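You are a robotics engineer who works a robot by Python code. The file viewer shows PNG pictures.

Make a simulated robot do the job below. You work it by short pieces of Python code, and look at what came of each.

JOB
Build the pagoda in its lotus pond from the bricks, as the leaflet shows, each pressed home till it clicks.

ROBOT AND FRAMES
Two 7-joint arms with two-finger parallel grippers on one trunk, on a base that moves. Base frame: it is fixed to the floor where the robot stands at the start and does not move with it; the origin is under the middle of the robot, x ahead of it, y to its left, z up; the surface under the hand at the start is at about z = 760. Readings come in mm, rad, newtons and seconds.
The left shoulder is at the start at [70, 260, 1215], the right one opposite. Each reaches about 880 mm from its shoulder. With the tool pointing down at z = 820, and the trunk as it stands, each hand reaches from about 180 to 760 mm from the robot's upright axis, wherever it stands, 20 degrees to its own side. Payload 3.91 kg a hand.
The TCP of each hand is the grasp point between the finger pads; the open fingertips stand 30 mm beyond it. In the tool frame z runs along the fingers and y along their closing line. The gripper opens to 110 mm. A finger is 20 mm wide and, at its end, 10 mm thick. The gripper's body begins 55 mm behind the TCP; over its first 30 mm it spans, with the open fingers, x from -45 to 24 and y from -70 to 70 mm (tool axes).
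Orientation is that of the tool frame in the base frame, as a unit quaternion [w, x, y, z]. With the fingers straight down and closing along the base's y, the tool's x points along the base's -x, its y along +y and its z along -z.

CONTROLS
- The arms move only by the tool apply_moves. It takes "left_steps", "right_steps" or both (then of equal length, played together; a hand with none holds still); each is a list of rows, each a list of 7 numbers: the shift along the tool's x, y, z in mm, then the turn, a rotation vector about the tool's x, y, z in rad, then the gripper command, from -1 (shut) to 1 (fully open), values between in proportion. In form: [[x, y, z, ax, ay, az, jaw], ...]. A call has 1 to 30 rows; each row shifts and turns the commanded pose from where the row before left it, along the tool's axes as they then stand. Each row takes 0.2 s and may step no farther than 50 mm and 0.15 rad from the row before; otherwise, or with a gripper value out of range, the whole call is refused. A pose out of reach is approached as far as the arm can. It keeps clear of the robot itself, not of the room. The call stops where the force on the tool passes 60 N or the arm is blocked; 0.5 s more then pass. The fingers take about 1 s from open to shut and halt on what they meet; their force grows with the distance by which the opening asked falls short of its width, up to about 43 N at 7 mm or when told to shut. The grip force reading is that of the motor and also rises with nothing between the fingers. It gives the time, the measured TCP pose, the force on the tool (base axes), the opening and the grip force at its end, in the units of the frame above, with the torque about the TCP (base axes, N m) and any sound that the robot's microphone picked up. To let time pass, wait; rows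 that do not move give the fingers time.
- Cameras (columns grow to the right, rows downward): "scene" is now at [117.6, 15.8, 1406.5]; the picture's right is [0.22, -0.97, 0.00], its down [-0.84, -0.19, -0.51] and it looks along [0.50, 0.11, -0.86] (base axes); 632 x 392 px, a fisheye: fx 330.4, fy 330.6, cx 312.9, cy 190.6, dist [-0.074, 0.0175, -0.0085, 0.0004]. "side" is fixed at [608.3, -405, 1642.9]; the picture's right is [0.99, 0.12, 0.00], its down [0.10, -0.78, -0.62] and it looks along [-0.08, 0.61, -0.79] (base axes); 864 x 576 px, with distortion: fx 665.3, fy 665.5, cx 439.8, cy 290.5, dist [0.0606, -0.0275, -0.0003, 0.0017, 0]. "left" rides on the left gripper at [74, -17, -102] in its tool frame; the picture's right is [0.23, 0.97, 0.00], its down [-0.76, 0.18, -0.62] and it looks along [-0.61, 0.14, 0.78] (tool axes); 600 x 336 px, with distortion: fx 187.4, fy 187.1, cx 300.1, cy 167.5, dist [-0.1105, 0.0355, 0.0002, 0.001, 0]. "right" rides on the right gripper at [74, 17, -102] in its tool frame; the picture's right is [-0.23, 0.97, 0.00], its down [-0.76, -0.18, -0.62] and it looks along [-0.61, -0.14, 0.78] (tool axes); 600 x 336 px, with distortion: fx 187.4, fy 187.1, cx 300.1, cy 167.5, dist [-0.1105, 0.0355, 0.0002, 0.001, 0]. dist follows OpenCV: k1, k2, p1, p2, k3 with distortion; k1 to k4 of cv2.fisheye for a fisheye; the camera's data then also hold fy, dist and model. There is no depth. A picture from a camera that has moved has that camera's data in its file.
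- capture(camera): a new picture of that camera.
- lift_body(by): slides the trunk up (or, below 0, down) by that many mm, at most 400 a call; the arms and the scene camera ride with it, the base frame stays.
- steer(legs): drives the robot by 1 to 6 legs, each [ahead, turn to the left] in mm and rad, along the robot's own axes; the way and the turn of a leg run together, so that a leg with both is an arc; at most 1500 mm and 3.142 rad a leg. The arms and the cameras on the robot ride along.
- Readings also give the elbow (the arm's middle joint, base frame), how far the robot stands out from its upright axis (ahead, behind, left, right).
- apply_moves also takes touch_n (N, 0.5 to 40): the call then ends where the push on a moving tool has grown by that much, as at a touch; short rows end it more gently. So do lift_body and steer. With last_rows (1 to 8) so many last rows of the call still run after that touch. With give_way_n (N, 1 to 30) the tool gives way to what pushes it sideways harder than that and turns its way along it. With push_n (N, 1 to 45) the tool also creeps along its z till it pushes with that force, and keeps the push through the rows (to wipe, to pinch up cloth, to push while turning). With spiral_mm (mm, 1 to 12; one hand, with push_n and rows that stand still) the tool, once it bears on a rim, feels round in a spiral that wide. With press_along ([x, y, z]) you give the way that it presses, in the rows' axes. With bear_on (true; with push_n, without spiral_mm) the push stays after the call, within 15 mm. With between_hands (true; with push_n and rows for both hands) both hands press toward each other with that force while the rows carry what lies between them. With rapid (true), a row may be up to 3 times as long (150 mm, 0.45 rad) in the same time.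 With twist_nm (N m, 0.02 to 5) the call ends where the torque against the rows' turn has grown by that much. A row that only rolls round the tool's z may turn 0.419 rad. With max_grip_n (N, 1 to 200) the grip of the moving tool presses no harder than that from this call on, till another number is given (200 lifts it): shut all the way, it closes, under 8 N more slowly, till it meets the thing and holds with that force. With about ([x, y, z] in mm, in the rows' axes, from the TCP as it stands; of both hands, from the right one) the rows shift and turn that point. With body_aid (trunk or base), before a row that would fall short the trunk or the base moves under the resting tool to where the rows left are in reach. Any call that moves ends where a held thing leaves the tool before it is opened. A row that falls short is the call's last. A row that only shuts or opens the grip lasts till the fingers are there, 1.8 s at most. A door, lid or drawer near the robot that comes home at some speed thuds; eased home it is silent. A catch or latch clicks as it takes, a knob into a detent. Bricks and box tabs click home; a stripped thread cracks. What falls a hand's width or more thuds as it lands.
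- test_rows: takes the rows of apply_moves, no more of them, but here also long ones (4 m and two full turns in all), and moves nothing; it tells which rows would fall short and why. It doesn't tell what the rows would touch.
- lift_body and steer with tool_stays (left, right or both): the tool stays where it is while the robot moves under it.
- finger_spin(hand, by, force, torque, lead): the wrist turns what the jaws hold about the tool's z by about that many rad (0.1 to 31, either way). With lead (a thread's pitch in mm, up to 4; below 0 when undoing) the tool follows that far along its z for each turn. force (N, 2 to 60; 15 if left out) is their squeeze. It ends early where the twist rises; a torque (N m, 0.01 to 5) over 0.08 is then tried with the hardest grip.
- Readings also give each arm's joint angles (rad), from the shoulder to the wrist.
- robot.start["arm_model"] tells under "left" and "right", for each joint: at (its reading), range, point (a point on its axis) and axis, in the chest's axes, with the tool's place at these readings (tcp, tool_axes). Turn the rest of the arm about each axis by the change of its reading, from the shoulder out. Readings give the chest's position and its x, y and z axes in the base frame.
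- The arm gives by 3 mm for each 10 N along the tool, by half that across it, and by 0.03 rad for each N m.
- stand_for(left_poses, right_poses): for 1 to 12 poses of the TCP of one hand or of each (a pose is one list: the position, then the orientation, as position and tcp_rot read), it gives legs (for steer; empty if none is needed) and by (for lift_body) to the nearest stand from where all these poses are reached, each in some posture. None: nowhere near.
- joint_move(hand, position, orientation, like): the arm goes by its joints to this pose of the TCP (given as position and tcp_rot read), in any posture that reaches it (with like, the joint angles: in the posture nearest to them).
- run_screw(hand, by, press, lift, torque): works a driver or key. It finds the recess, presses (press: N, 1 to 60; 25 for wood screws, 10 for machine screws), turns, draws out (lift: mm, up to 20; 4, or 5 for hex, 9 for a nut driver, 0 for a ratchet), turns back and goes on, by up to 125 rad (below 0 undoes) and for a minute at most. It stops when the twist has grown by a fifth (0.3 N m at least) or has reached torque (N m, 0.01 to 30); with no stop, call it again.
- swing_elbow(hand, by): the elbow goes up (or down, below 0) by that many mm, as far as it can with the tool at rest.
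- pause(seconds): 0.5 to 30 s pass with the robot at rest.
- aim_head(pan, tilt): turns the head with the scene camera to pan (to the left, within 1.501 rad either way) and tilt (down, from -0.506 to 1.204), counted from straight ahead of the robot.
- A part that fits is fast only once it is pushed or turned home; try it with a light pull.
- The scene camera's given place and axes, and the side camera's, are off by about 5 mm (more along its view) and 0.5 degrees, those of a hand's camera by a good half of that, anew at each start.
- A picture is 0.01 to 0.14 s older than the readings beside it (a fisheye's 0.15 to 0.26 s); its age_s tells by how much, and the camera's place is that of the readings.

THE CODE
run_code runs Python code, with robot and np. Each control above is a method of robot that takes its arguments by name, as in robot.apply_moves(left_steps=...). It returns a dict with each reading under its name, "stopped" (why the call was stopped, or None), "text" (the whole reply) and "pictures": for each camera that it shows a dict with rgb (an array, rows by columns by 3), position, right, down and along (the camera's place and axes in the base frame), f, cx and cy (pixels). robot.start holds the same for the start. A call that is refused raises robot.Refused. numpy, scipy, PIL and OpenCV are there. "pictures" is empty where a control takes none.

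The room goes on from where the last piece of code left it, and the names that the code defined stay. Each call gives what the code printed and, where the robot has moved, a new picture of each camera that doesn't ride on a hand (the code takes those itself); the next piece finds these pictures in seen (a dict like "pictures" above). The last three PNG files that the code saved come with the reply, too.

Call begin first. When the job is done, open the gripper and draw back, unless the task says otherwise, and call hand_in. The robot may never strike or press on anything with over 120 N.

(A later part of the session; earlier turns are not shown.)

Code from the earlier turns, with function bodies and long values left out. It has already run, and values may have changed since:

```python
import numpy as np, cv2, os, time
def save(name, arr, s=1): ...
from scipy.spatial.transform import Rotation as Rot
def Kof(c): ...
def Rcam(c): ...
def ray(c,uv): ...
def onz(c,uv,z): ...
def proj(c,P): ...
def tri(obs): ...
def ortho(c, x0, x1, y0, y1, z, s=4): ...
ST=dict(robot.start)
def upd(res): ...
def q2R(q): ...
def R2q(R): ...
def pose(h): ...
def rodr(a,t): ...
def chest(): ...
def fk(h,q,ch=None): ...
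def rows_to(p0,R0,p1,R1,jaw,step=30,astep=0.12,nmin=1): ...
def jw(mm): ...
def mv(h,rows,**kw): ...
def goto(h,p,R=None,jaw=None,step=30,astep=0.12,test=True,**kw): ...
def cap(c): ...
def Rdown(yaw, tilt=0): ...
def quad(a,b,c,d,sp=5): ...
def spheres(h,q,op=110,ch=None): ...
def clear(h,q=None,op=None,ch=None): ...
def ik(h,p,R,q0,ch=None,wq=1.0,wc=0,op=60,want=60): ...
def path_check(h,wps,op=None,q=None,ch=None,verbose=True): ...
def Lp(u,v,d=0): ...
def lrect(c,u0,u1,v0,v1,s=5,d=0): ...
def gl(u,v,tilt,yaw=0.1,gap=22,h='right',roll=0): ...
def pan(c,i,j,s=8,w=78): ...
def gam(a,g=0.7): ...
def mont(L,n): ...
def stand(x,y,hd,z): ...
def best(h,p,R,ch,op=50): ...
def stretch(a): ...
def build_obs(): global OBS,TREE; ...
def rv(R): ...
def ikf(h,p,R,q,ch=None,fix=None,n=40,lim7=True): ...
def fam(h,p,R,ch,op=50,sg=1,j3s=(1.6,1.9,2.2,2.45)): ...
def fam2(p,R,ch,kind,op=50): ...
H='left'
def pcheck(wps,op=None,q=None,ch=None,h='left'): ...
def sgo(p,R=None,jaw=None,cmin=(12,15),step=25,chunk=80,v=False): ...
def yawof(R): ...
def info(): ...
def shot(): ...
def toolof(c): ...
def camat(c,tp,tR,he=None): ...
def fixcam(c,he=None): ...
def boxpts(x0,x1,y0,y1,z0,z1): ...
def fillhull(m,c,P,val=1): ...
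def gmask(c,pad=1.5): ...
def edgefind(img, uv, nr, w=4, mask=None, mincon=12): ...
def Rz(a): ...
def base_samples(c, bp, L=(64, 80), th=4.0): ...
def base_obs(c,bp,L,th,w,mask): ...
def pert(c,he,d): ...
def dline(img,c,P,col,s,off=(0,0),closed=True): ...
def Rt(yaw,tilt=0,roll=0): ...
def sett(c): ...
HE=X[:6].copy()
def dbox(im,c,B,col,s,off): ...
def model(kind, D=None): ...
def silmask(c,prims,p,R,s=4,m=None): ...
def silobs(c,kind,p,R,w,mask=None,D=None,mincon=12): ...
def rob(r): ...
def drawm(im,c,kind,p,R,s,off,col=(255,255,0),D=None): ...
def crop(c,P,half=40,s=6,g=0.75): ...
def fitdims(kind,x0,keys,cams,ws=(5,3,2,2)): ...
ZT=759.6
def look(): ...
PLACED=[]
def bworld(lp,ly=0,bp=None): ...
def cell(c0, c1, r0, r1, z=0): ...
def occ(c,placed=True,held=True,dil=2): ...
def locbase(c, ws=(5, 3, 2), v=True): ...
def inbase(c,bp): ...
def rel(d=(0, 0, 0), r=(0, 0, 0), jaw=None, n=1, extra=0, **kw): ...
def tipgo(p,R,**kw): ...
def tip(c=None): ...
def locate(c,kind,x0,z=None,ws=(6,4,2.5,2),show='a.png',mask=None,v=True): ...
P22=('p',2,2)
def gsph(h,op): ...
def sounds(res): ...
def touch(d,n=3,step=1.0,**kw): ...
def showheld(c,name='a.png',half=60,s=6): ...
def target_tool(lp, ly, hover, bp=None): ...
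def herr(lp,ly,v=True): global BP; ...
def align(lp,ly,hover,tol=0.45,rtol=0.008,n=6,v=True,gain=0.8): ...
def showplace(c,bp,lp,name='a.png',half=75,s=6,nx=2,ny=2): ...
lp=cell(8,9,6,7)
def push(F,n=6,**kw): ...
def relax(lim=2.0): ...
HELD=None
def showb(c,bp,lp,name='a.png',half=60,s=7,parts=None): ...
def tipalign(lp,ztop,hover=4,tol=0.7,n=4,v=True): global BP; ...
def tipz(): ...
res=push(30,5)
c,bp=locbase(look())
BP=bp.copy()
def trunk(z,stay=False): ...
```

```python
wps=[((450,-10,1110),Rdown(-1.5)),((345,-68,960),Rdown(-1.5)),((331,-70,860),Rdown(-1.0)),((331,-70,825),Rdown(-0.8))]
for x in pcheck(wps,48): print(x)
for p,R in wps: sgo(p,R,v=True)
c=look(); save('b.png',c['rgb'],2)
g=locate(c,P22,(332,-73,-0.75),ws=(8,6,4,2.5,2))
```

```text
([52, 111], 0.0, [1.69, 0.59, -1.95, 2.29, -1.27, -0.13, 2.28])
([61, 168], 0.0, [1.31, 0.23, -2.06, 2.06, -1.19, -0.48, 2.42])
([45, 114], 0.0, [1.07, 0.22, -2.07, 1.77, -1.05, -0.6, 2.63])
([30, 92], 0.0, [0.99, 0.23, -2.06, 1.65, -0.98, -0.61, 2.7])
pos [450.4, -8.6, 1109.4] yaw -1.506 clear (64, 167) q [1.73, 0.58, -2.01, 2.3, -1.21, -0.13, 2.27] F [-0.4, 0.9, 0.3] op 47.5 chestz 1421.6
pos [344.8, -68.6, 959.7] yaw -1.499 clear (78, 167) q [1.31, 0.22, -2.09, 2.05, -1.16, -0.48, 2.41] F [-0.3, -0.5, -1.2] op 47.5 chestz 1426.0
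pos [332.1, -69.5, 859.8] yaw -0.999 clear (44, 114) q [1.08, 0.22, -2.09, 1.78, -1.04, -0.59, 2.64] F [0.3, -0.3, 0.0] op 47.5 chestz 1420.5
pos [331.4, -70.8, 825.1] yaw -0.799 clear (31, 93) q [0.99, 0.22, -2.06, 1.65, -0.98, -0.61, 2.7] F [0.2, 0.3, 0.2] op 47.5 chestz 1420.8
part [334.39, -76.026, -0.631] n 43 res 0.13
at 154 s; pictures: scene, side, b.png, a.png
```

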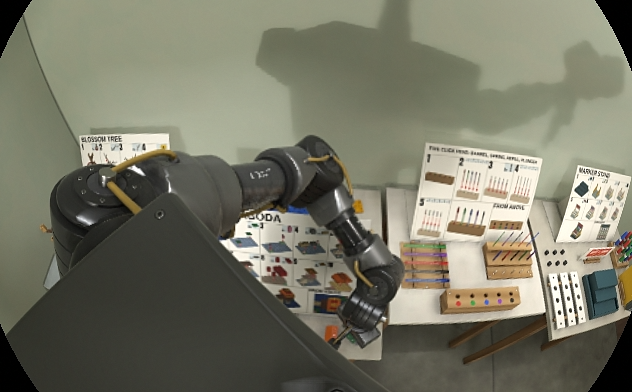

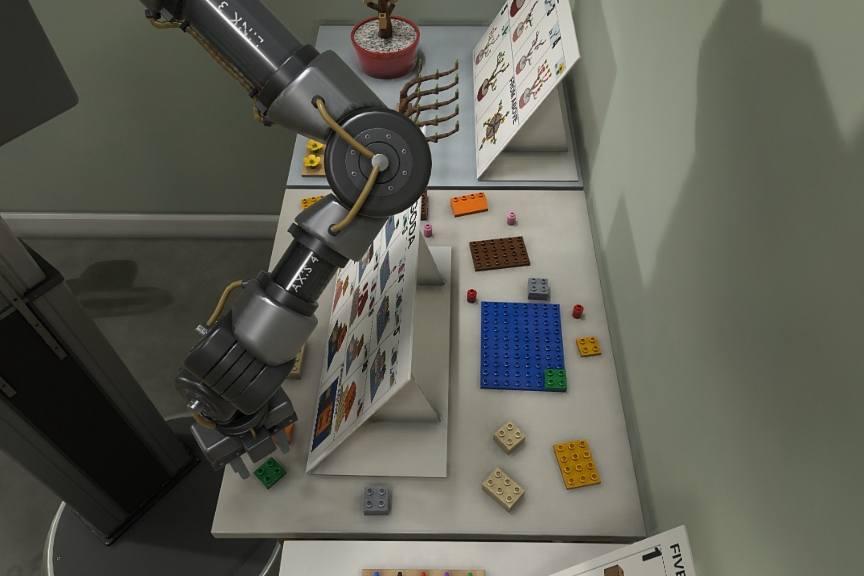

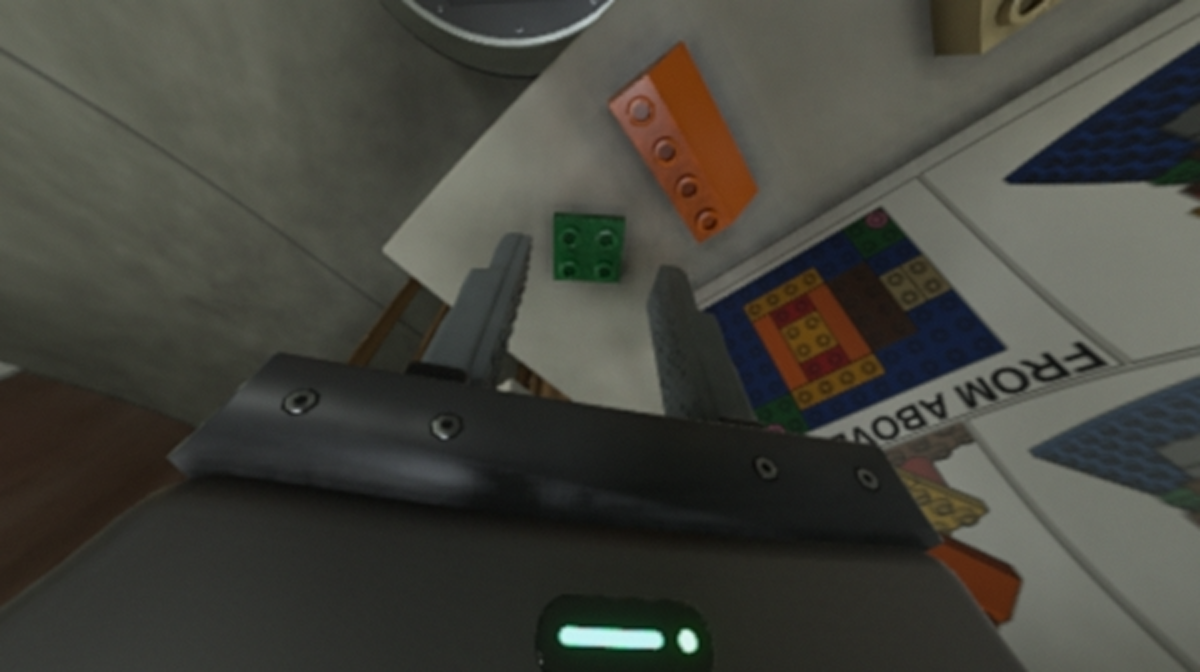

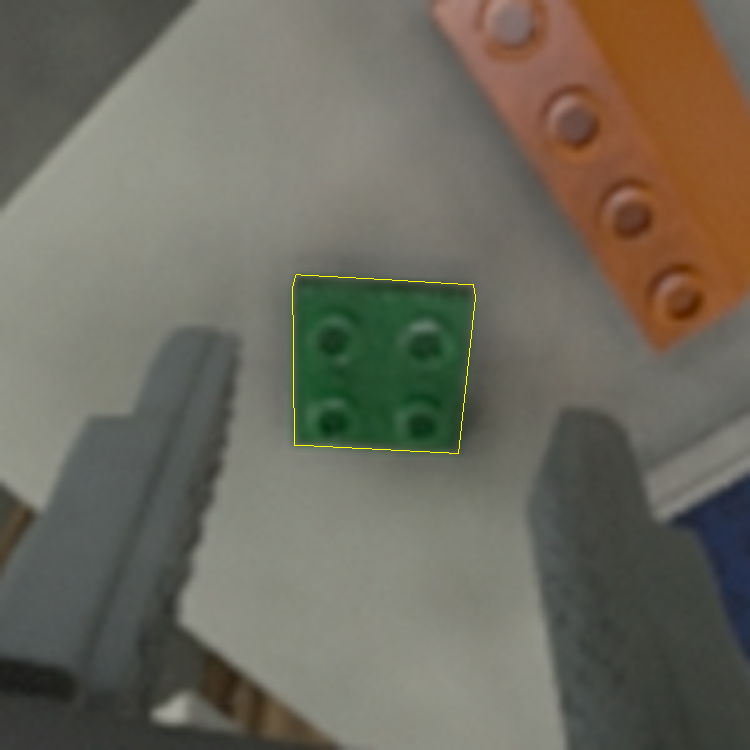

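```python
def wrap(a): return (a+np.pi)%(2*np.pi)-np.pi
def approach(kind,g,k=0,tilt=0,z=None,off=(0,0),tol=0.7,n=3,yaw=None,cmin=(10,12),mask=None):
    # bring the fingertips' middle to height z over the table at the part (+off, in the part's axes)
    for i in range(n+1):
        R=Rdown(g[2]+k*np.pi/2 if yaw is None else yaw,tilt); pt=np.r_[g[:2],ZT+z]+Rz(g[2])@np.r_[off,0]
        if i==0: tipgo(pt,R,cmin=cmin,step=12)
        else:
            d=pt-tip(c); r_=Rot.from_matrix(R@c['tR'].T).as_rotvec()
            if np.linalg.norm(d[:2])<tol and abs(d[2])<1.2 and np.linalg.norm(r_)<0.012: break
            if np.linalg.norm(d)>14 or np.linalg.norm(r_)>0.3: raise RuntimeError('large error %s %s'%(d,r_))
            rel(d*0.9-np.cross(r_,30*c['tR'][:,2]),r_*0.9,extra=1)
        c=look(); g=locate(c,kind,g,ws=(4,2.5,2),v=False,show=None)
    print('approach: part',g.round(3).tolist(),'tip',tip(c).round(1))
    return g,c
def grab(kind,g,width,k=0,tilt=0,lift=25,ztip=None):
    global HELD
    mv(H,[[0,0,0,0,0,0,jw(width+4)]]); res=mv(H,[[0,0,0,0,0,0,-1]]*3)
    print('opening',ST['left_opening'],'grip',ST['left_grasp_force'],'F',ST['left_ft_force'])
    cg=look()
    if ztip is not None: cg=pert(cg,HE,np.r_[0,0,0.5*(ZT+ztip-tip(cg)[2]),0,0,0])
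    g=locate(cg,kind,g,ws=(4,2.5,2),show=None)
    pt=cg['tR'].T@(np.r_[g[:2],ZT]-cg['tp']); Rt_=cg['tR'].T@Rz(g[2]); Rn=Rdown(k*np.pi/2,tilt).T
    print('in hand',pt.round(2),'rot dev',(Rot.from_matrix(Rt_@Rn.T).as_rotvec()*1000).round(1))
    pit=Rot.from_matrix(Rt_@Rn.T).as_rotvec()[1] if kind[0]!='r' else (np.arcsin(cg['tR'][2,0]*-1)-tilt)*0
    HELD=(kind,pt*[1,0,1],Rot.from_rotvec([0,pit,0]).as_matrix()@Rn)
    res=rel((0,0,lift),n=5); c=look()
    print('lifted: opening',ST['left_opening'],'F',ST['left_ft_force'],res['stopped'])
    save('a.png',np.hstack([showheld(cg,None,70,5),showheld(c,None,70,5)]))
    return g
g,c=approach(P22,g,z=16)
g,c=approach(P22,g,z=5)
res=touch(8,3); c=look(); print(res['stopped'],tip(c))
rel((0,0,2.6),extra=1); print(tip(look()))
g=grab(P22,g,32,ztip=2.6)
```

```text
approach: part [333.113, -74.77, -0.632] tip [333.6 -75.1 776.1]
approach: part [333.374, -75.648, -0.632] tip [333.3 -75.1 765.3]
stopped in row 7 (left hand): the force on the tool changed by as much as was asked; the commanded pose now lies on the row's line, as far along as the tool got [332.82 -74.95 760.35]
[333.76 -74.68 763.01]
opening 30.7 grip 42.9 F [-0.2, 0.6, 0.0]
part [334.144, -74.852, -0.64] n 23 res 0.11
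in hand [-0.26  0.12 32.9 ] rot dev [-2.3 -3.2  3.5]
lifted: opening 30.7 F [-0.4, 0.1, 0.3] None
at 162 s; pictures: scene, side, a.png
```

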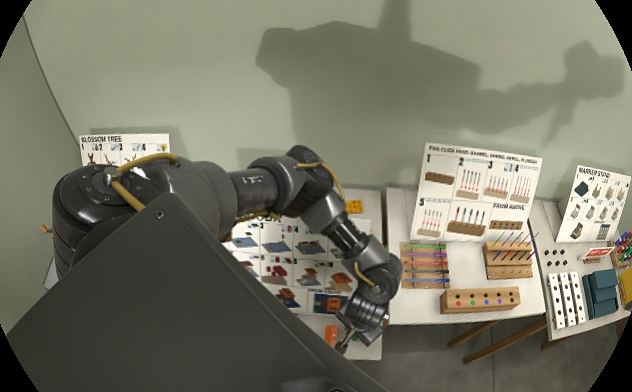

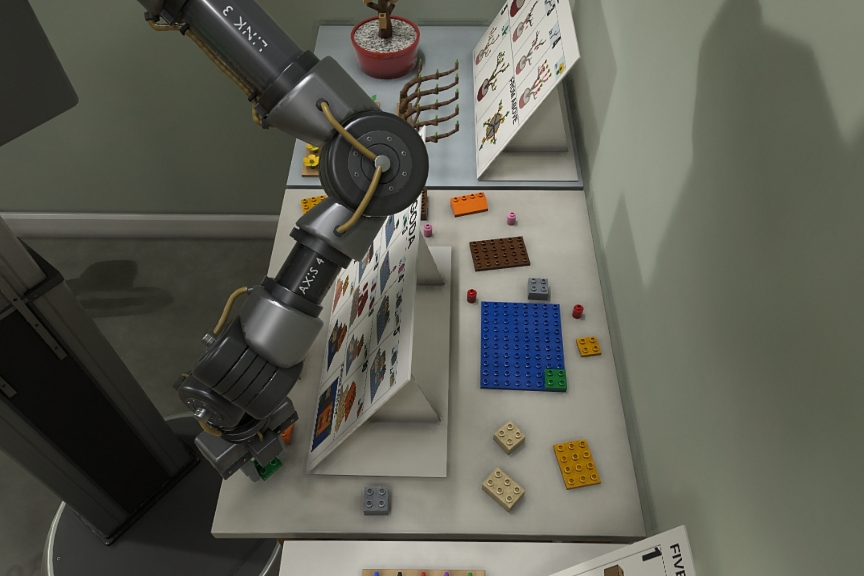

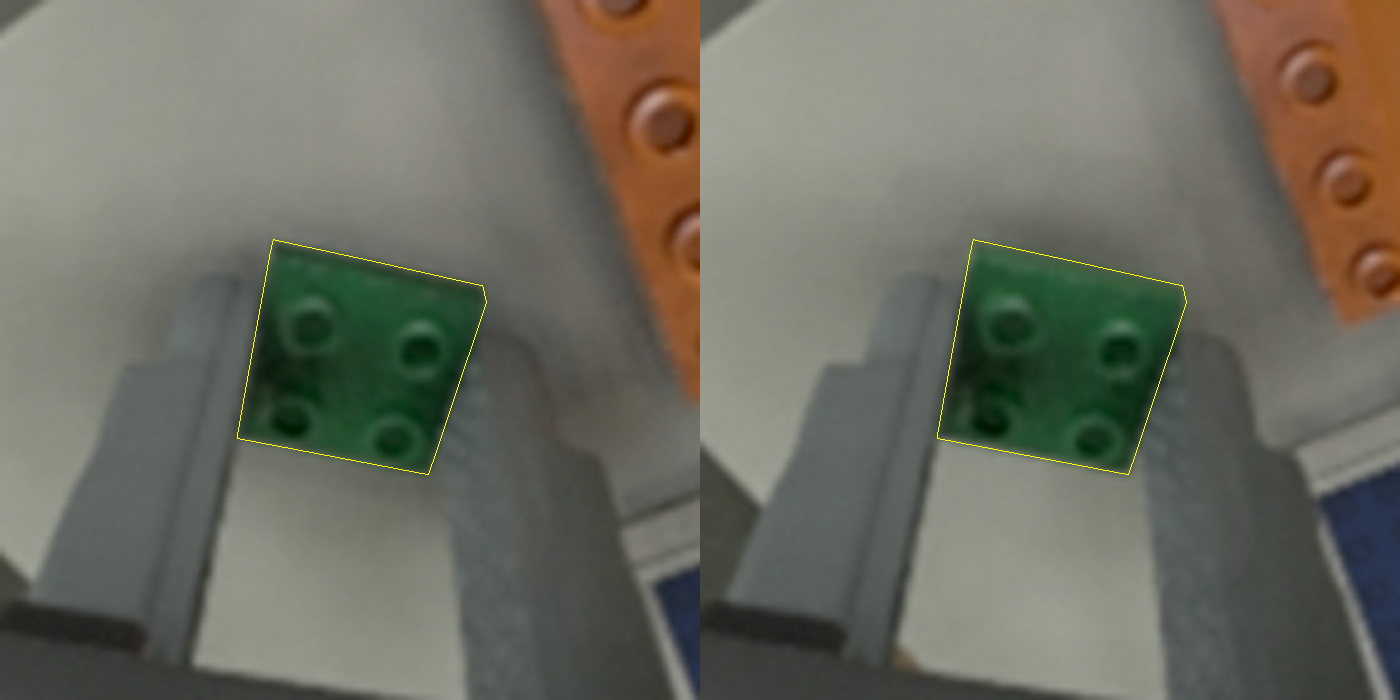

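```python
def to_back(yaw,ztr=1290):
    wps=[((345,-68,960),Rdown(-1.5)),((450,-10,1120),Rdown(-1.5)),((660,160,1120),Rdown(-1.5))]
    for p,R in wps: sgo(p,R)
    trunk(ztr); sgo((660,170,930),Rdown(yaw),v=True)
sgo((331,-70,860),Rdown(-1.0))
to_back(0.085-np.pi)
c,bp=locbase(look()); BP=bp.copy()
lp=cell(0,1,0,1); ly=-np.pi
p,R=target_tool(lp,ly,30); sgo(p,R,v=True)
e,er,c,bp=herr(lp,ly)
p,R=target_tool(lp,ly,9); sgo(p,R,v=True)
e,er,c,bp=align(lp,ly,7.5); showplace(c,bp,lp); save('b.png',c['rgb'],2)
```

```text
pos [660.4, 170.2, 930.0] yaw -3.052 clear (49, 98) q [1.74, 1.04, -2.18, 1.66, -1.1, 0.04, -0.33] F [0.6, 0.5, 0.2] op 30.7 chestz 1283.6
base [664.79 176.8 ] yaw 0.0822 dz -0.16 n [22, 4, 14, 10] res 0.11 sd [0.19 0.21]
pos [612.7, 237.5, 828.1] yaw -3.060 clear (79, 60) q [1.4, 1.17, -2.11, 1.66, -0.88, -0.12, -0.48] F [-0.4, -0.2, 0.2] op 30.7 chestz 1289.9
base [665.99 177.59] yaw 0.0840 dz -0.76 n [0, 10, 9, 10] res 0.06 sd [0.2 0.1]
   err [-0.27  0.45 28.83] rot mrad [ 1.7  2.  -1.8]
pos [611.8, 235.2, 805.7] yaw -3.060 clear (78, 57) q [1.34, 1.14, -2.11, 1.62, -0.82, -0.13, -0.49] F [0.5, 0.7, -1.3] op 30.7 chestz 1290.3
base [665.55 176.88] yaw 0.0836 dz -1.26 n [0, 10, 8, 10] res 0.08 sd [0.19 0.09]
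   err [-0.82 -0.85  6.23] rot mrad [-3.2 -2.9 -2. ]
base [666.25 177.43] yaw 0.0868 dz -0.72 n [0, 9, 9, 10] res 0.10 sd [0.22 0.11]
   err [-0.06 -0.57  7.75] rot mrad [-4.9 -3.8 -4.9]
base [664.27 177.05] yaw 0.0851 dz -0.75 n [0, 10, 9, 11] res 0.08 sd [0.19 0.09]
   err [-0.03  0.43  8.57] rot mrad [2.5 6.6 4.4]
at 183 s; pictures: scene, side, a.png, b.png
```

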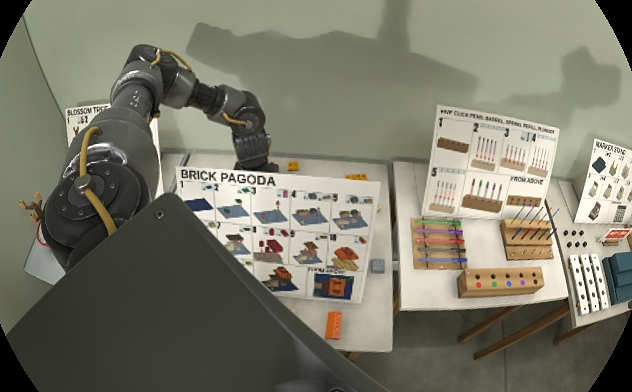

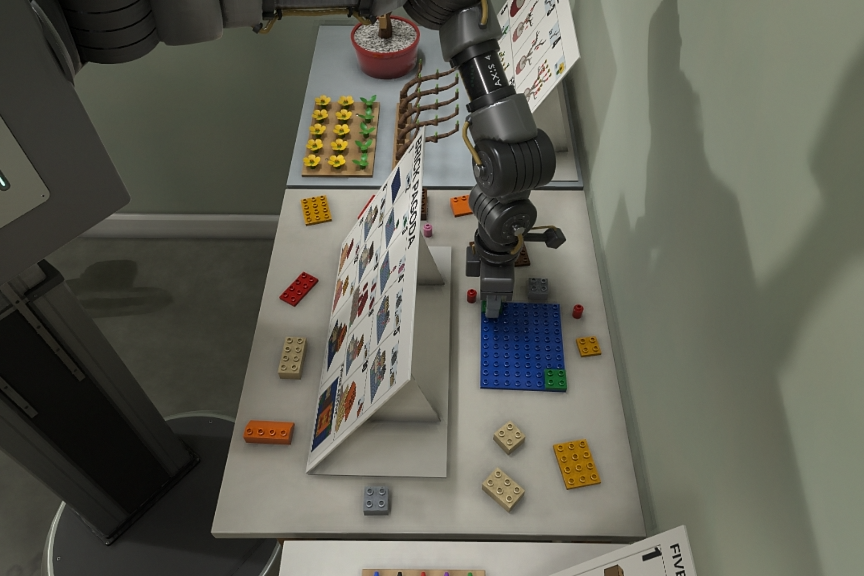

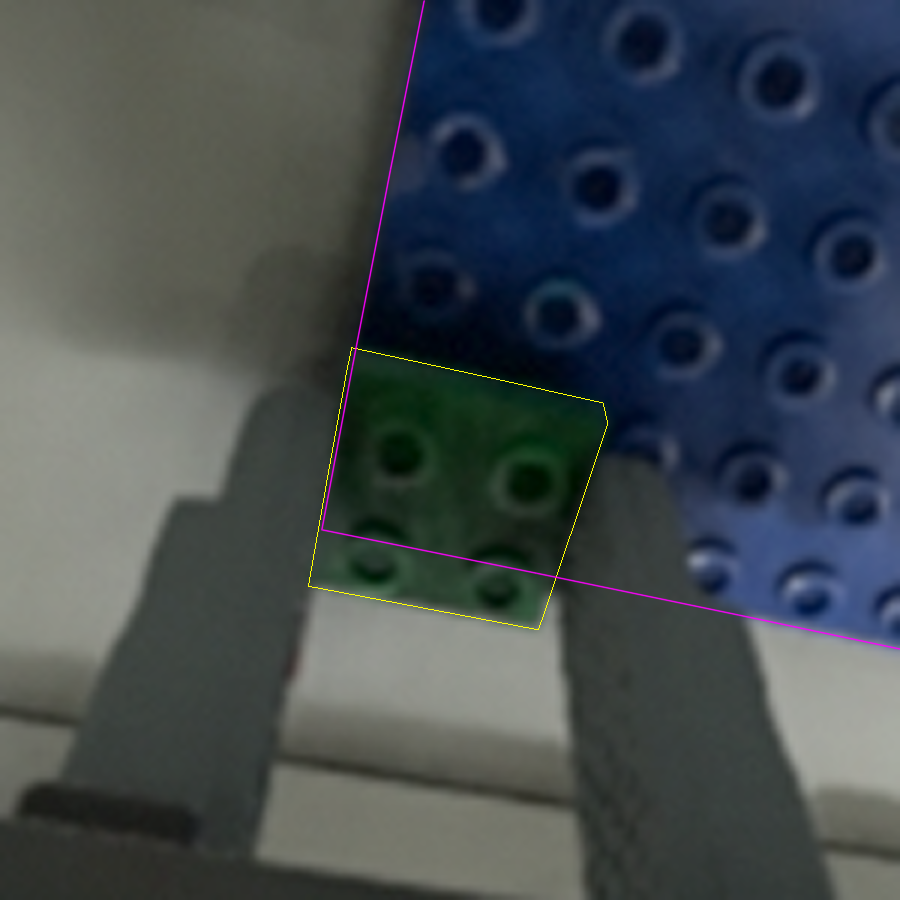

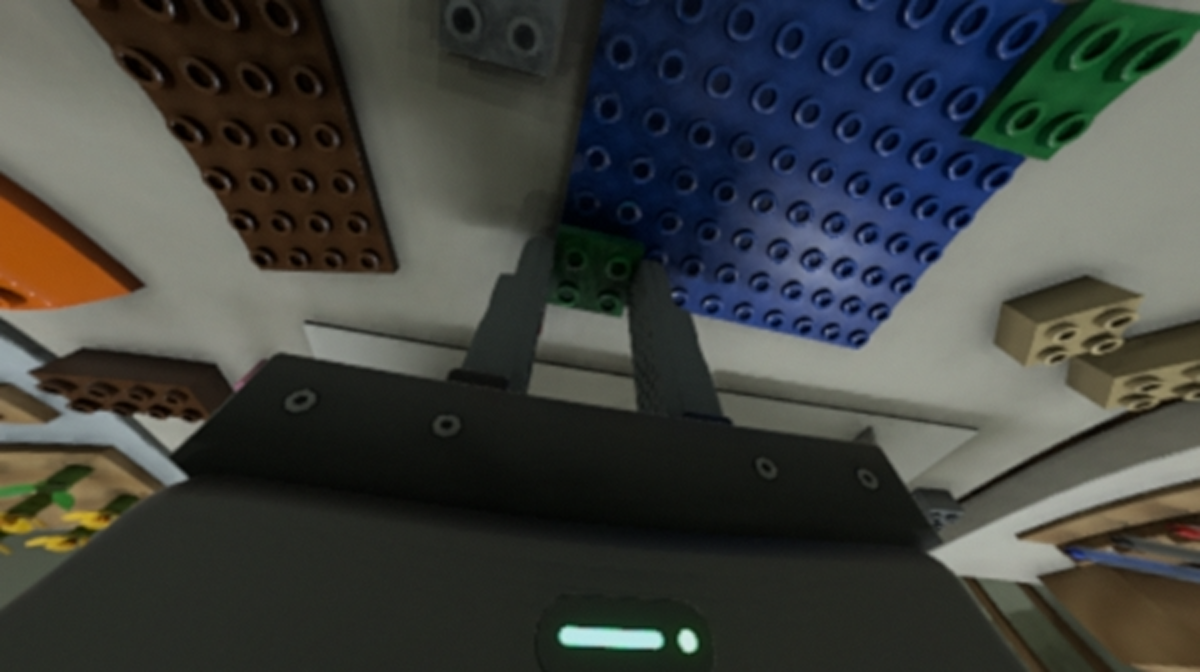

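```python
def short(res):
    return 'F %s T %s %s %s'%(ST['left_ft_force'],ST['left_ft_torque'],[l for l in res['text'].split('\n') if l.startswith('heard')],(res['stopped'] or '')[:90])
res=touch(9,3,0.7); print(short(res))
e,er,c,bp=herr(lp,ly)
res=push(7,5); print(short(res))
e,er,c,bp=herr(lp,ly); showplace(c,bp,lp);
```

```text
F [-1.1, -0.5, 0.4] T [-0.01, -0.01, -0.03] [] stopped in row 9 (left hand): the force on the tool changed by as much as was asked; the c
base [664.71 176.66] yaw 0.0868 dz -0.90 n [0, 10, 9, 10] res 0.13 sd [0.2  0.09]
   err [ 0.6  -0.    3.51] rot mrad [1.9 5.9 3.1]
F [0.4, -1.9, 4.8] T [0.01, 0.03, 0.02] [] 
base [664.68 176.68] yaw 0.0867 dz -0.90 n [0, 10, 9, 10] res 0.12 sd [0.2  0.08]
   err [ 0.61 -0.01  3.49] rot mrad [1.7 7.1 3.3]
at 187 s; pictures: scene, side, a.png
```

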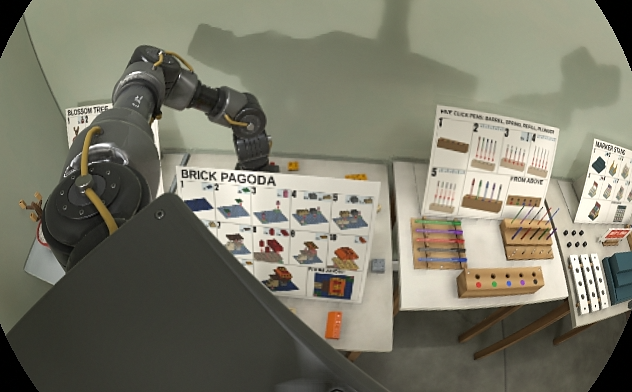

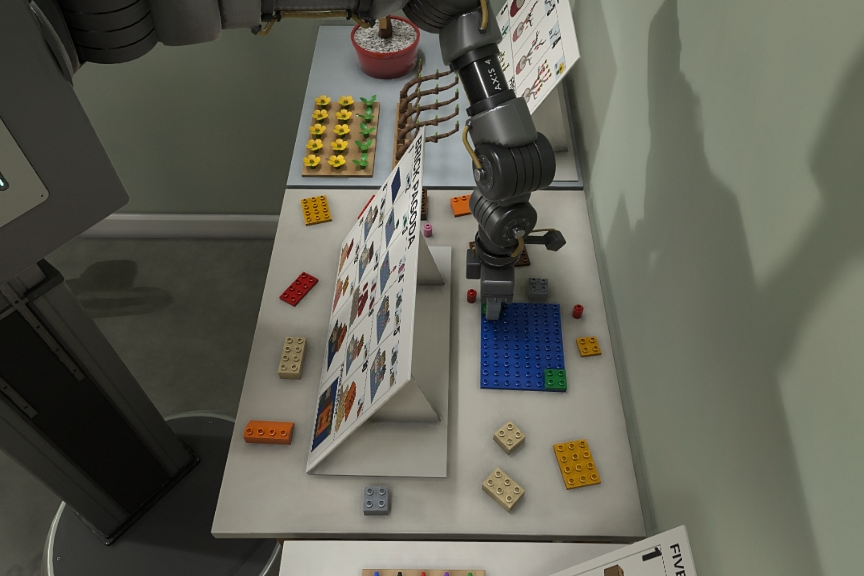

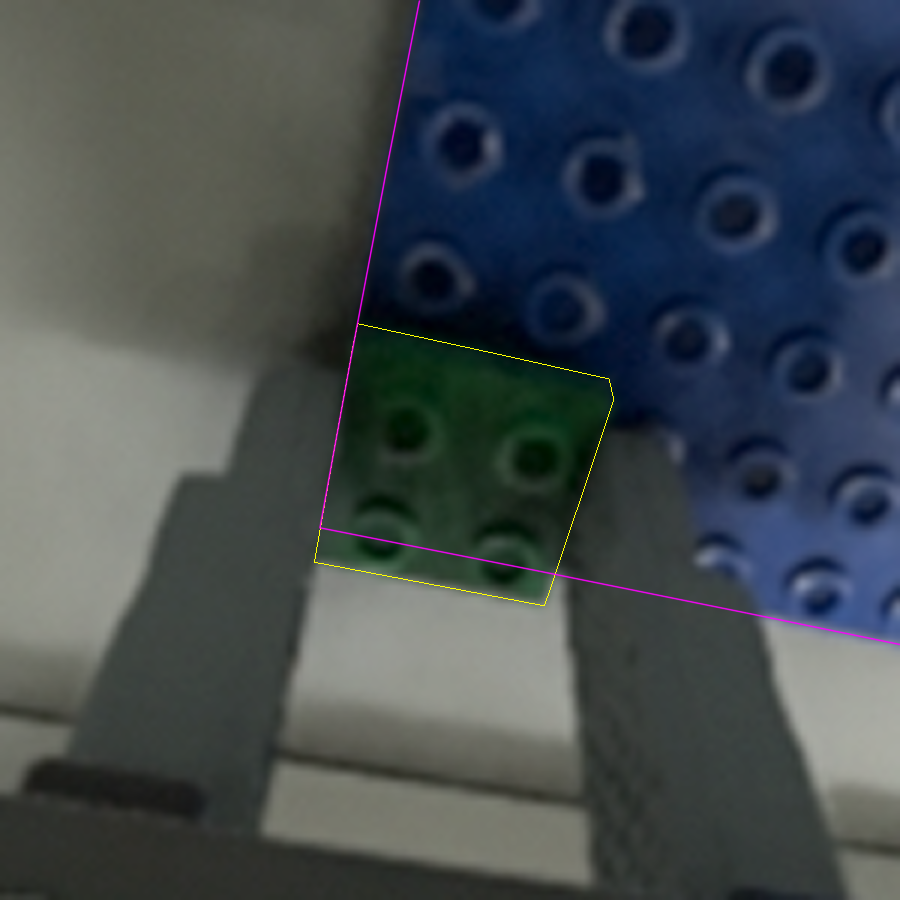

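```python
res=push(12,6); print(short(res))
e,er,c,bp=herr(lp,ly); showplace(c,bp,lp);
```

```text
F [-0.2, 0.8, 10.1] T [0.01, 0.1, 0.0] [] 
base [664.78 176.64] yaw 0.0852 dz -0.85 n [0, 9, 9, 11] res 0.13 sd [0.21 0.1 ]
   err [ 0.47 -0.09  3.47] rot mrad [1.9 7.5 5. ]
at 189 s; pictures: scene, side, a.png
```

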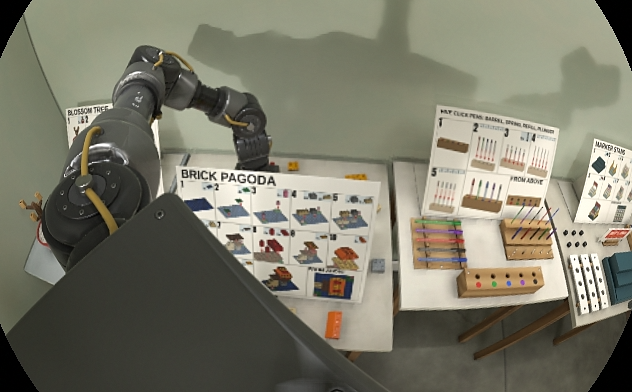

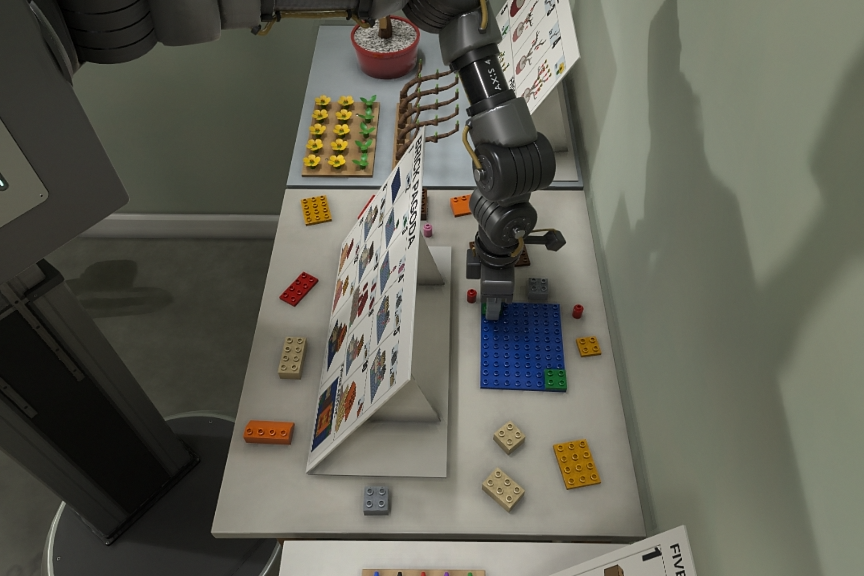

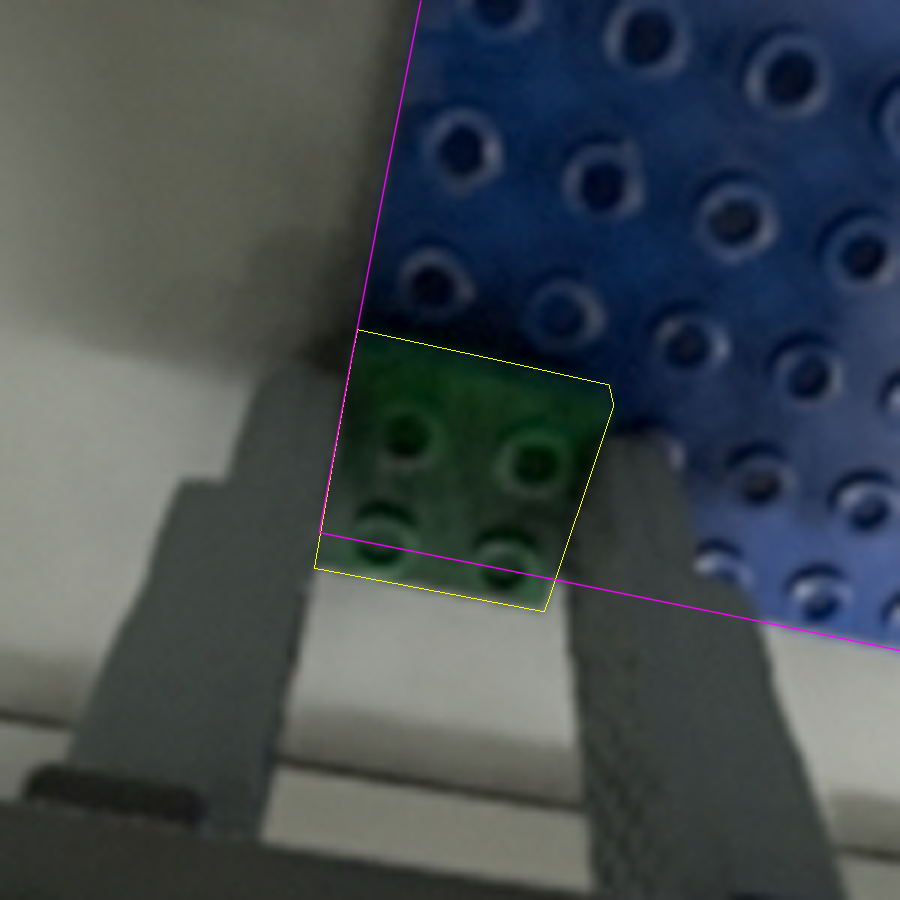

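```python
HELD=(HELD[0],HELD[1]+[0.55,0,0],HELD[2])
rel((0,0,5),n=2,extra=1)
e,er,c,bp=align(lp,ly,5.5,tol=0.35)
res=touch(6,3,0.6); print(short(res))
e,er,c,bp=herr(lp,ly)
res=push(10,6); print(short(res))
e,er,c,bp=herr(lp,ly); showplace(c,bp,lp);
```

```text
base [665.64 176.46] yaw 0.0853 dz -0.63 n [0, 10, 9, 10] res 0.06 sd [0.19 0.08]
   err [0.75 0.84 3.57] rot mrad [2.6 5.8 5. ]
base [666.1  176.66] yaw 0.0832 dz -1.41 n [0, 10, 8, 10] res 0.10 sd [0.2  0.09]
   err [ 0.05 -0.09  5.07] rot mrad [ 2.9 -3.9  6.5]
F [-0.5, -0.6, -0.3] T [-0.01, -0.02, -0.03] [] stopped in row 6 (left hand): the force on the tool changed by as much as was asked; the c
base [665.69 176.64] yaw 0.0840 dz -1.42 n [0, 10, 8, 10] res 0.08 sd [0.19 0.09]
   err [ 0.4  -0.2   3.52] rot mrad [ 3.5 -3.4  5.8]
F [-0.2, 2.9, 10.5] T [0.01, 0.01, -0.05] [] 
base [666.29 176.62] yaw 0.0856 dz -0.89 n [0, 10, 8, 10] res 0.10 sd [0.19 0.08]
   err [-0.32  0.2   1.87] rot mrad [ 5.  -5.2  2.7]
at 193 s; pictures: scene, side, a.png
```

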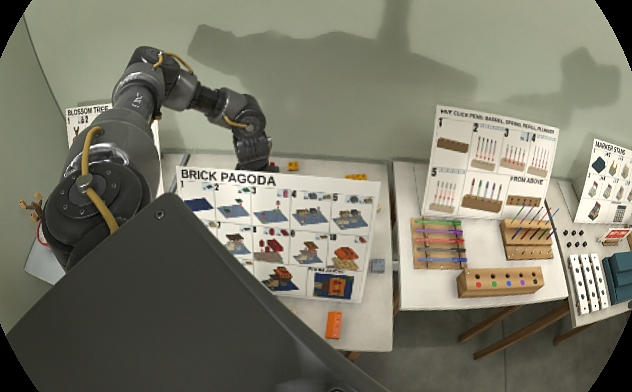

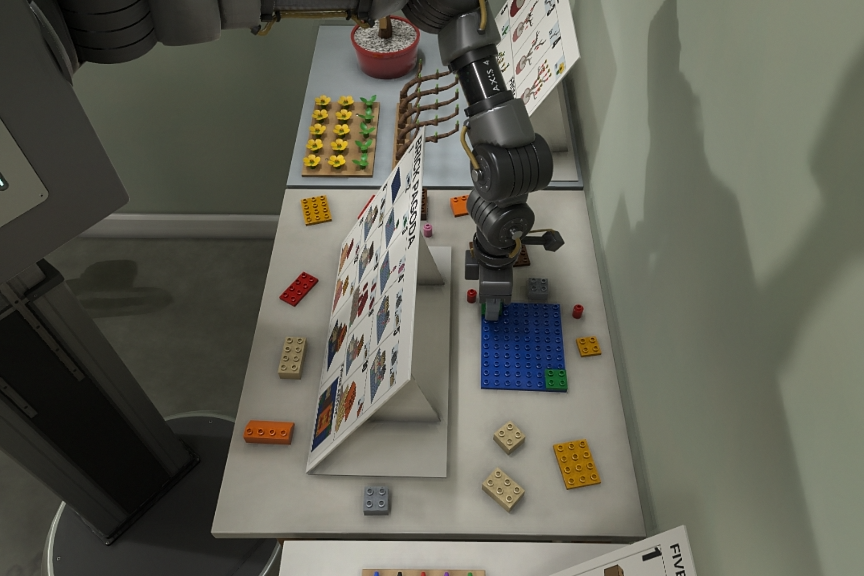

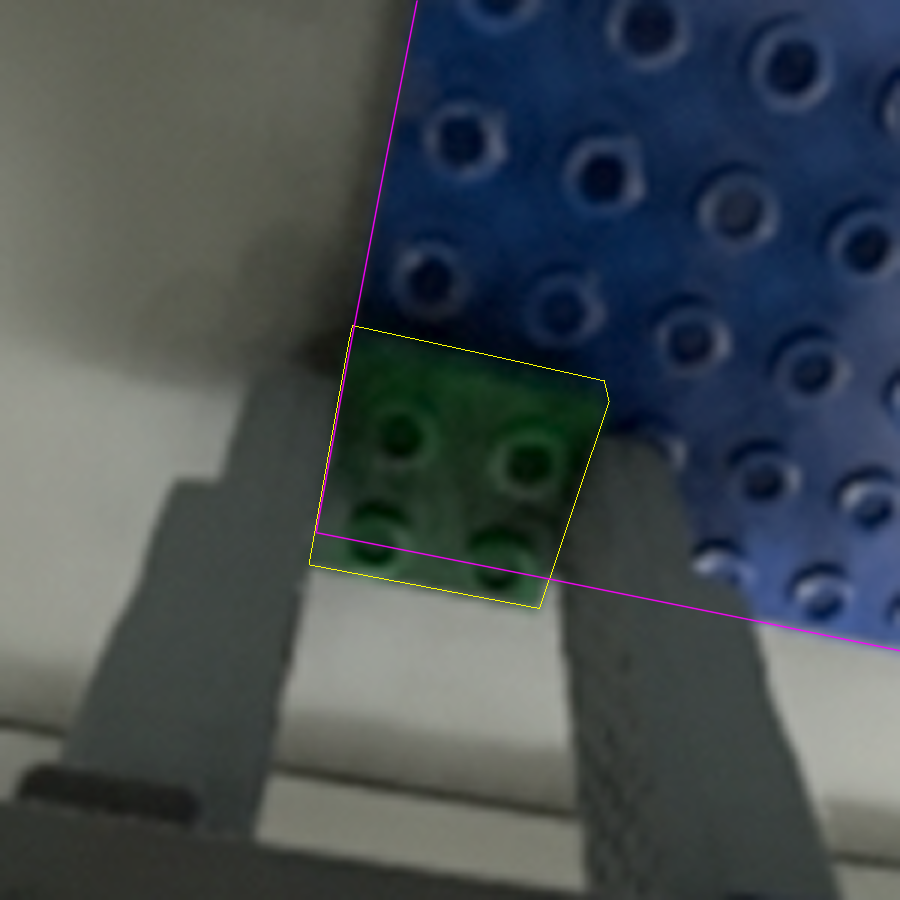

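```python
def relax(lim=1.2):
    for i in range(6):
        res=upd(robot.pause(seconds=0.6)); F=np.array(ST.get('left_mean force',ST['left_ft_force']))
        if F[2]<lim: break
        rel((0,0,max(0.5,(F[2]-0.5)*0.3)))
    return F
def release(width,up=18,extra=7):
    global HELD
    F=relax(); res=mv(H,[[0,0,0,0,0,0,jw(width+extra)]]*2); print('release',F,short(res))
    res=rel((0,0,up),n=4); print('up',short(res)); HELD=None
def toppress(lp,ztop,R=None,op=5,Fs=(12,22,32,42),final=None):
    mv(H,[[0,0,0,0,0,0,jw(op)]]); R=pose(H)[1] if R is None else R
    tipgo(bworld((lp[0],lp[1],ztop+7))[0],R,step=10)
    c,bp=tipalign(lp,ztop,5,v=False)
    res=touch(9,3,0.7); print('touch',short(res),tipz())
    for F in Fs:
        res=push(F,6); print(F,short(res),tipz())
        if 'click' in res['text']: break
    if final: res=push(final,5); print(final,short(res),tipz())
    relax(3); rel((0,0,20),n=3)
release(32); PLACED.append(('greenA',P22,lp,0))
c,bp=locbase(look()); BP=bp.copy(); showb(c,bp,lp,'b.png')
toppress(lp,11,Rdown(BP[3]+ly),final=30)
rel((15,-10,15),jaw=jw(60),n=3)
c,bp=locbase(look()); BP=bp.copy(); showb(c,bp,lp);
```

```text
release [-0.71 -0.03  0.35] F [0.0, -0.2, 0.8] T [-0.02, -0.03, 0.01] [] 
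up F [-0.1, 0.0, -0.2] T [-0.02, 0.0, 0.0] [] 
base [665.92 176.57] yaw 0.0831 dz -0.80 n [0, 8, 8, 10] res 0.08 sd [0.24 0.1 ]
touch F [0.5, -0.1, 0.4] T [0.01, -0.01, 0.02] [] stopped in row 7 (left hand): the force on the tool changed by as much as was asked; the c [-47.78  62.93  13.53]
12 F [-0.5, 1.4, 8.7] T [0.12, 0.06, -0.01] ['heard: click']  [-48.01  62.73  10.71]
30 F [-0.7, 4.0, 29.2] T [0.15, 0.08, -0.04] []  [-47.97  62.84  10.32]
base [665.61 176.05] yaw 0.0808 dz -0.08 n [6, 6, 8, 10] res 0.14 sd [0.12 0.13]
at 210 s; pictures: scene, side, b.png, a.png
```

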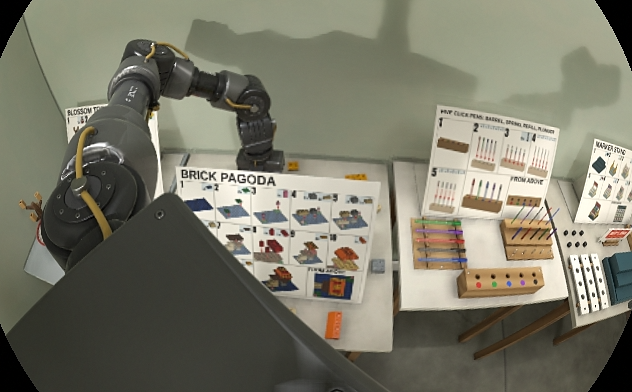

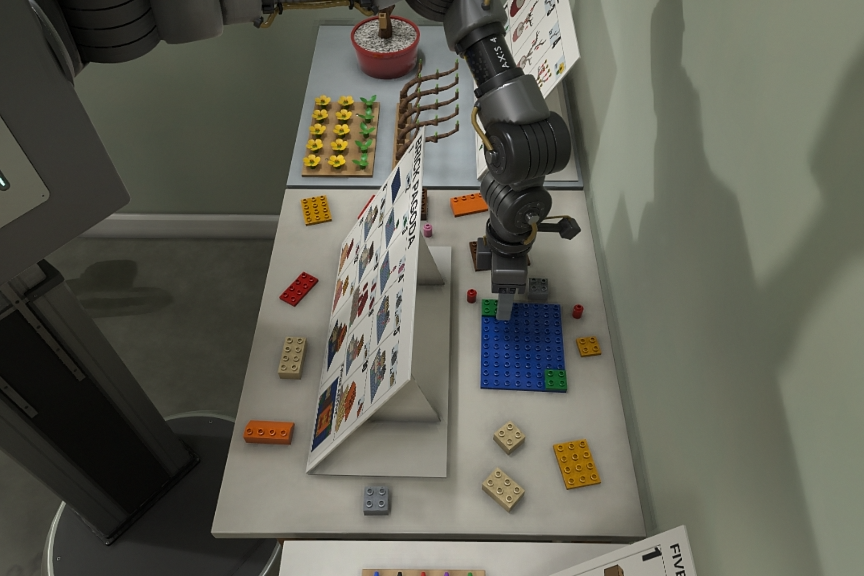

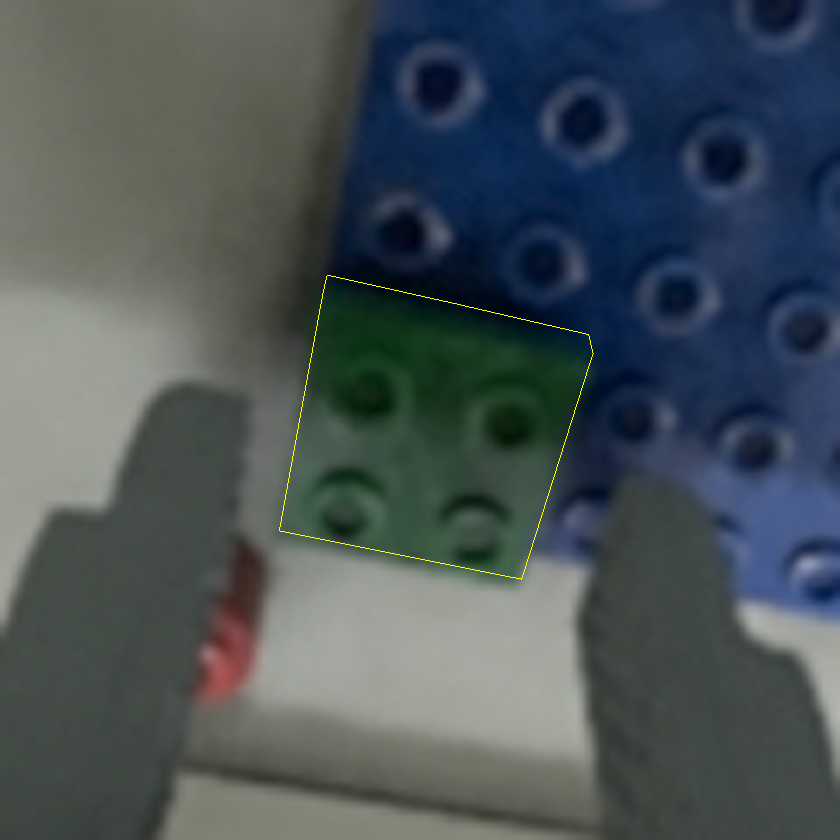

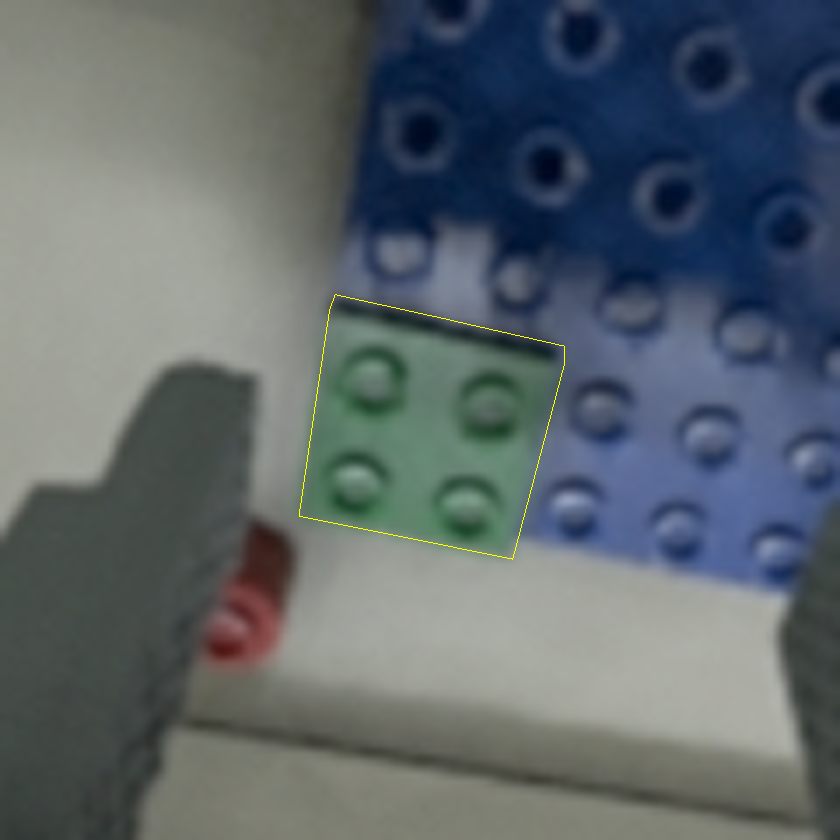

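```python
for name,p,R in[('pinkA',(630,451,797),Rdown(0)),('pinkB',(484,411,796),Rdown(-1.47,0.3)),('far corner',(727,109,808),Rdown(0.08)),('near corner',(604,244,808),Rdown(-1.47,0.3)),('near corner',(604,244,808),Rdown(-3.06,0)),('centre',(665,160,850),Rdown(0.08))]:
    print(name)
    for hd in(-0.2,-0.35,-0.55):
        for z in(1260,1330):
            f=fam2(p,R,stand(0,0,hd,z),'out',op=30); print('   ',hd,z,[x[0] for x in f],f[min(2,len(f)-1)][1] if f else None, clear(H,f[0][1],30,stand(0,0,hd,z))[0] if f else None)
```

```text
pinkA
    -0.2 1260 [56, 56, 56, 56] [1.41, 0.85, -2.2, 0.99, -0.86, 0.29, 2.06] 24
    -0.2 1330 [56, 56, 56, 56] [1.21, 0.72, -2.2, 0.73, -0.73, 0.39, 2.04] 22
    -0.35 1260 [56, 56, 56, 56] [1.41, 1.1, -2.2, 1.15, -0.82, 0.22, 2.08] 19
    -0.35 1330 [56, 56, 56, 56] [1.2, 0.98, -2.2, 0.94, -0.65, 0.3, 2.11] 20
    -0.55 1260 [56, 56, 56, 56] [1.36, 1.42, -2.2, 1.28, -0.75, 0.19, 2.07] 23
    -0.55 1330 [56, 56, 56, 56] [1.09, 1.26, -2.2, 1.09, -0.49, 0.28, 2.18] 24
pinkB
    -0.2 1260 [52, 52, 51, 51] [1.41, 1.25, -2.2, 1.65, -0.6, 0.13, 0.67] -1
    -0.2 1330 [52, 51, 51, 50] [1.2, 1.13, -2.2, 1.47, -0.42, 0.17, 0.67] 3
    -0.35 1260 [52, 52, 52, 52] [1.35, 1.48, -2.2, 1.71, -0.55, 0.11, 0.63] 1
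    -0.35 1330 [51, 51, 51, 51] [1.1, 1.32, -2.2, 1.54, -0.3, 0.16, 0.67] 0
    -0.55 1260 [51, 51, 51, 51] [1.15, 1.72, -2.2, 1.75, -0.36, 0.15, 0.61] 2
    -0.55 1330 [50, 50, 51, 51] [0.85, 1.5, -2.2, 1.57, -0.02, 0.18, 0.72] 0
far corner
    -0.2 1260 [] None None
    -0.2 1330 [] None None
    -0.35 1260 [35, 45, 45, 45] [1.4, 0.34, -2.2, 0.71, -0.97, 0.38, 2.55] 50
    -0.35 1330 [46] [1.19, 0.15, -2.45, 0.28, -0.78, 0.67, 2.6] 52
    -0.55 1260 [32, 41, 45, 45] [1.46, 0.72, -2.2, 1.11, -0.89, 0.21, 2.7] 49
    -0.55 1330 [35, 44, 45, 45] [1.29, 0.62, -2.2, 0.89, -0.78, 0.27, 2.65] 51
near corner
    -0.2 1260 [28, 38, 38, 34] [1.47, 0.78, -2.2, 1.44, -0.62, 0.18, 1.01] 35
    -0.2 1330 [37, 41, 37, 32] [1.31, 0.7, -2.2, 1.25, -0.51, 0.21, 0.96] 38
    -0.35 1260 [37, 43, 42, 40] [1.46, 1.03, -2.2, 1.57, -0.6, 0.11, 1.0] 37
    -0.35 1330 [43, 43, 41, 38] [1.29, 0.93, -2.2, 1.39, -0.45, 0.14, 0.97] 34
    -0.55 1260 [46, 45, 44, 43] [1.43, 1.35, -2.2, 1.7, -0.56, 0.05, 0.96] 36
    -0.55 1330 [45, 44, 43, 42] [1.21, 1.22, -2.2, 1.53, -0.35, 0.09, 0.96] 35
near corner
    -0.2 1260 [41, 50, 46, 42] [1.5, 0.63, -2.2, 1.4, -0.9, 0.05, -0.48] 70
    -0.2 1330 [49, 50, 46, 42] [1.34, 0.56, -2.2, 1.21, -0.8, 0.05, -0.55] 67
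    -0.35 1260 [51, 52, 50, 47] [1.5, 0.87, -2.2, 1.56, -0.89, -0.04, -0.45] 68
    -0.35 1330 [53, 51, 50, 47] [1.33, 0.79, -2.2, 1.38, -0.76, -0.03, -0.51] 69
    -0.55 1260 [54, 53, 52, 51] [1.48, 1.2, -2.2, 1.71, -0.87, -0.12, -0.46] 69
    -0.55 1330 [53, 52, 51, 51] [1.28, 1.09, -2.2, 1.54, -0.68, -0.11, -0.49] 69
centre
    -0.2 1260 [70, 97, 100, 94] [1.55, 0.38, -2.2, 1.12, -0.98, 0.24, 2.68] 70
    -0.2 1330 [86, 96, 101, 94] [1.39, 0.31, -2.2, 0.91, -0.91, 0.25, 2.6] 69
    -0.35 1260 [76, 92, 101, 100] [1.58, 0.63, -2.2, 1.34, -0.96, 0.14, 2.75] 69
    -0.35 1330 [83, 92, 101, 101] [1.42, 0.57, -2.2, 1.17, -0.86, 0.13, 2.69] 71
    -0.55 1260 [82, 88, 93, 98] [1.6, 0.97, -2.2, 1.55, -0.97, 0.03, 2.78] 69
    -0.55 1330 [81, 87, 93, 98] [1.42, 0.9, -2.2, 1.4, -0.82, 0.02, 2.74] 70
at 210 s; pictures: none, as the robot has not moved
```

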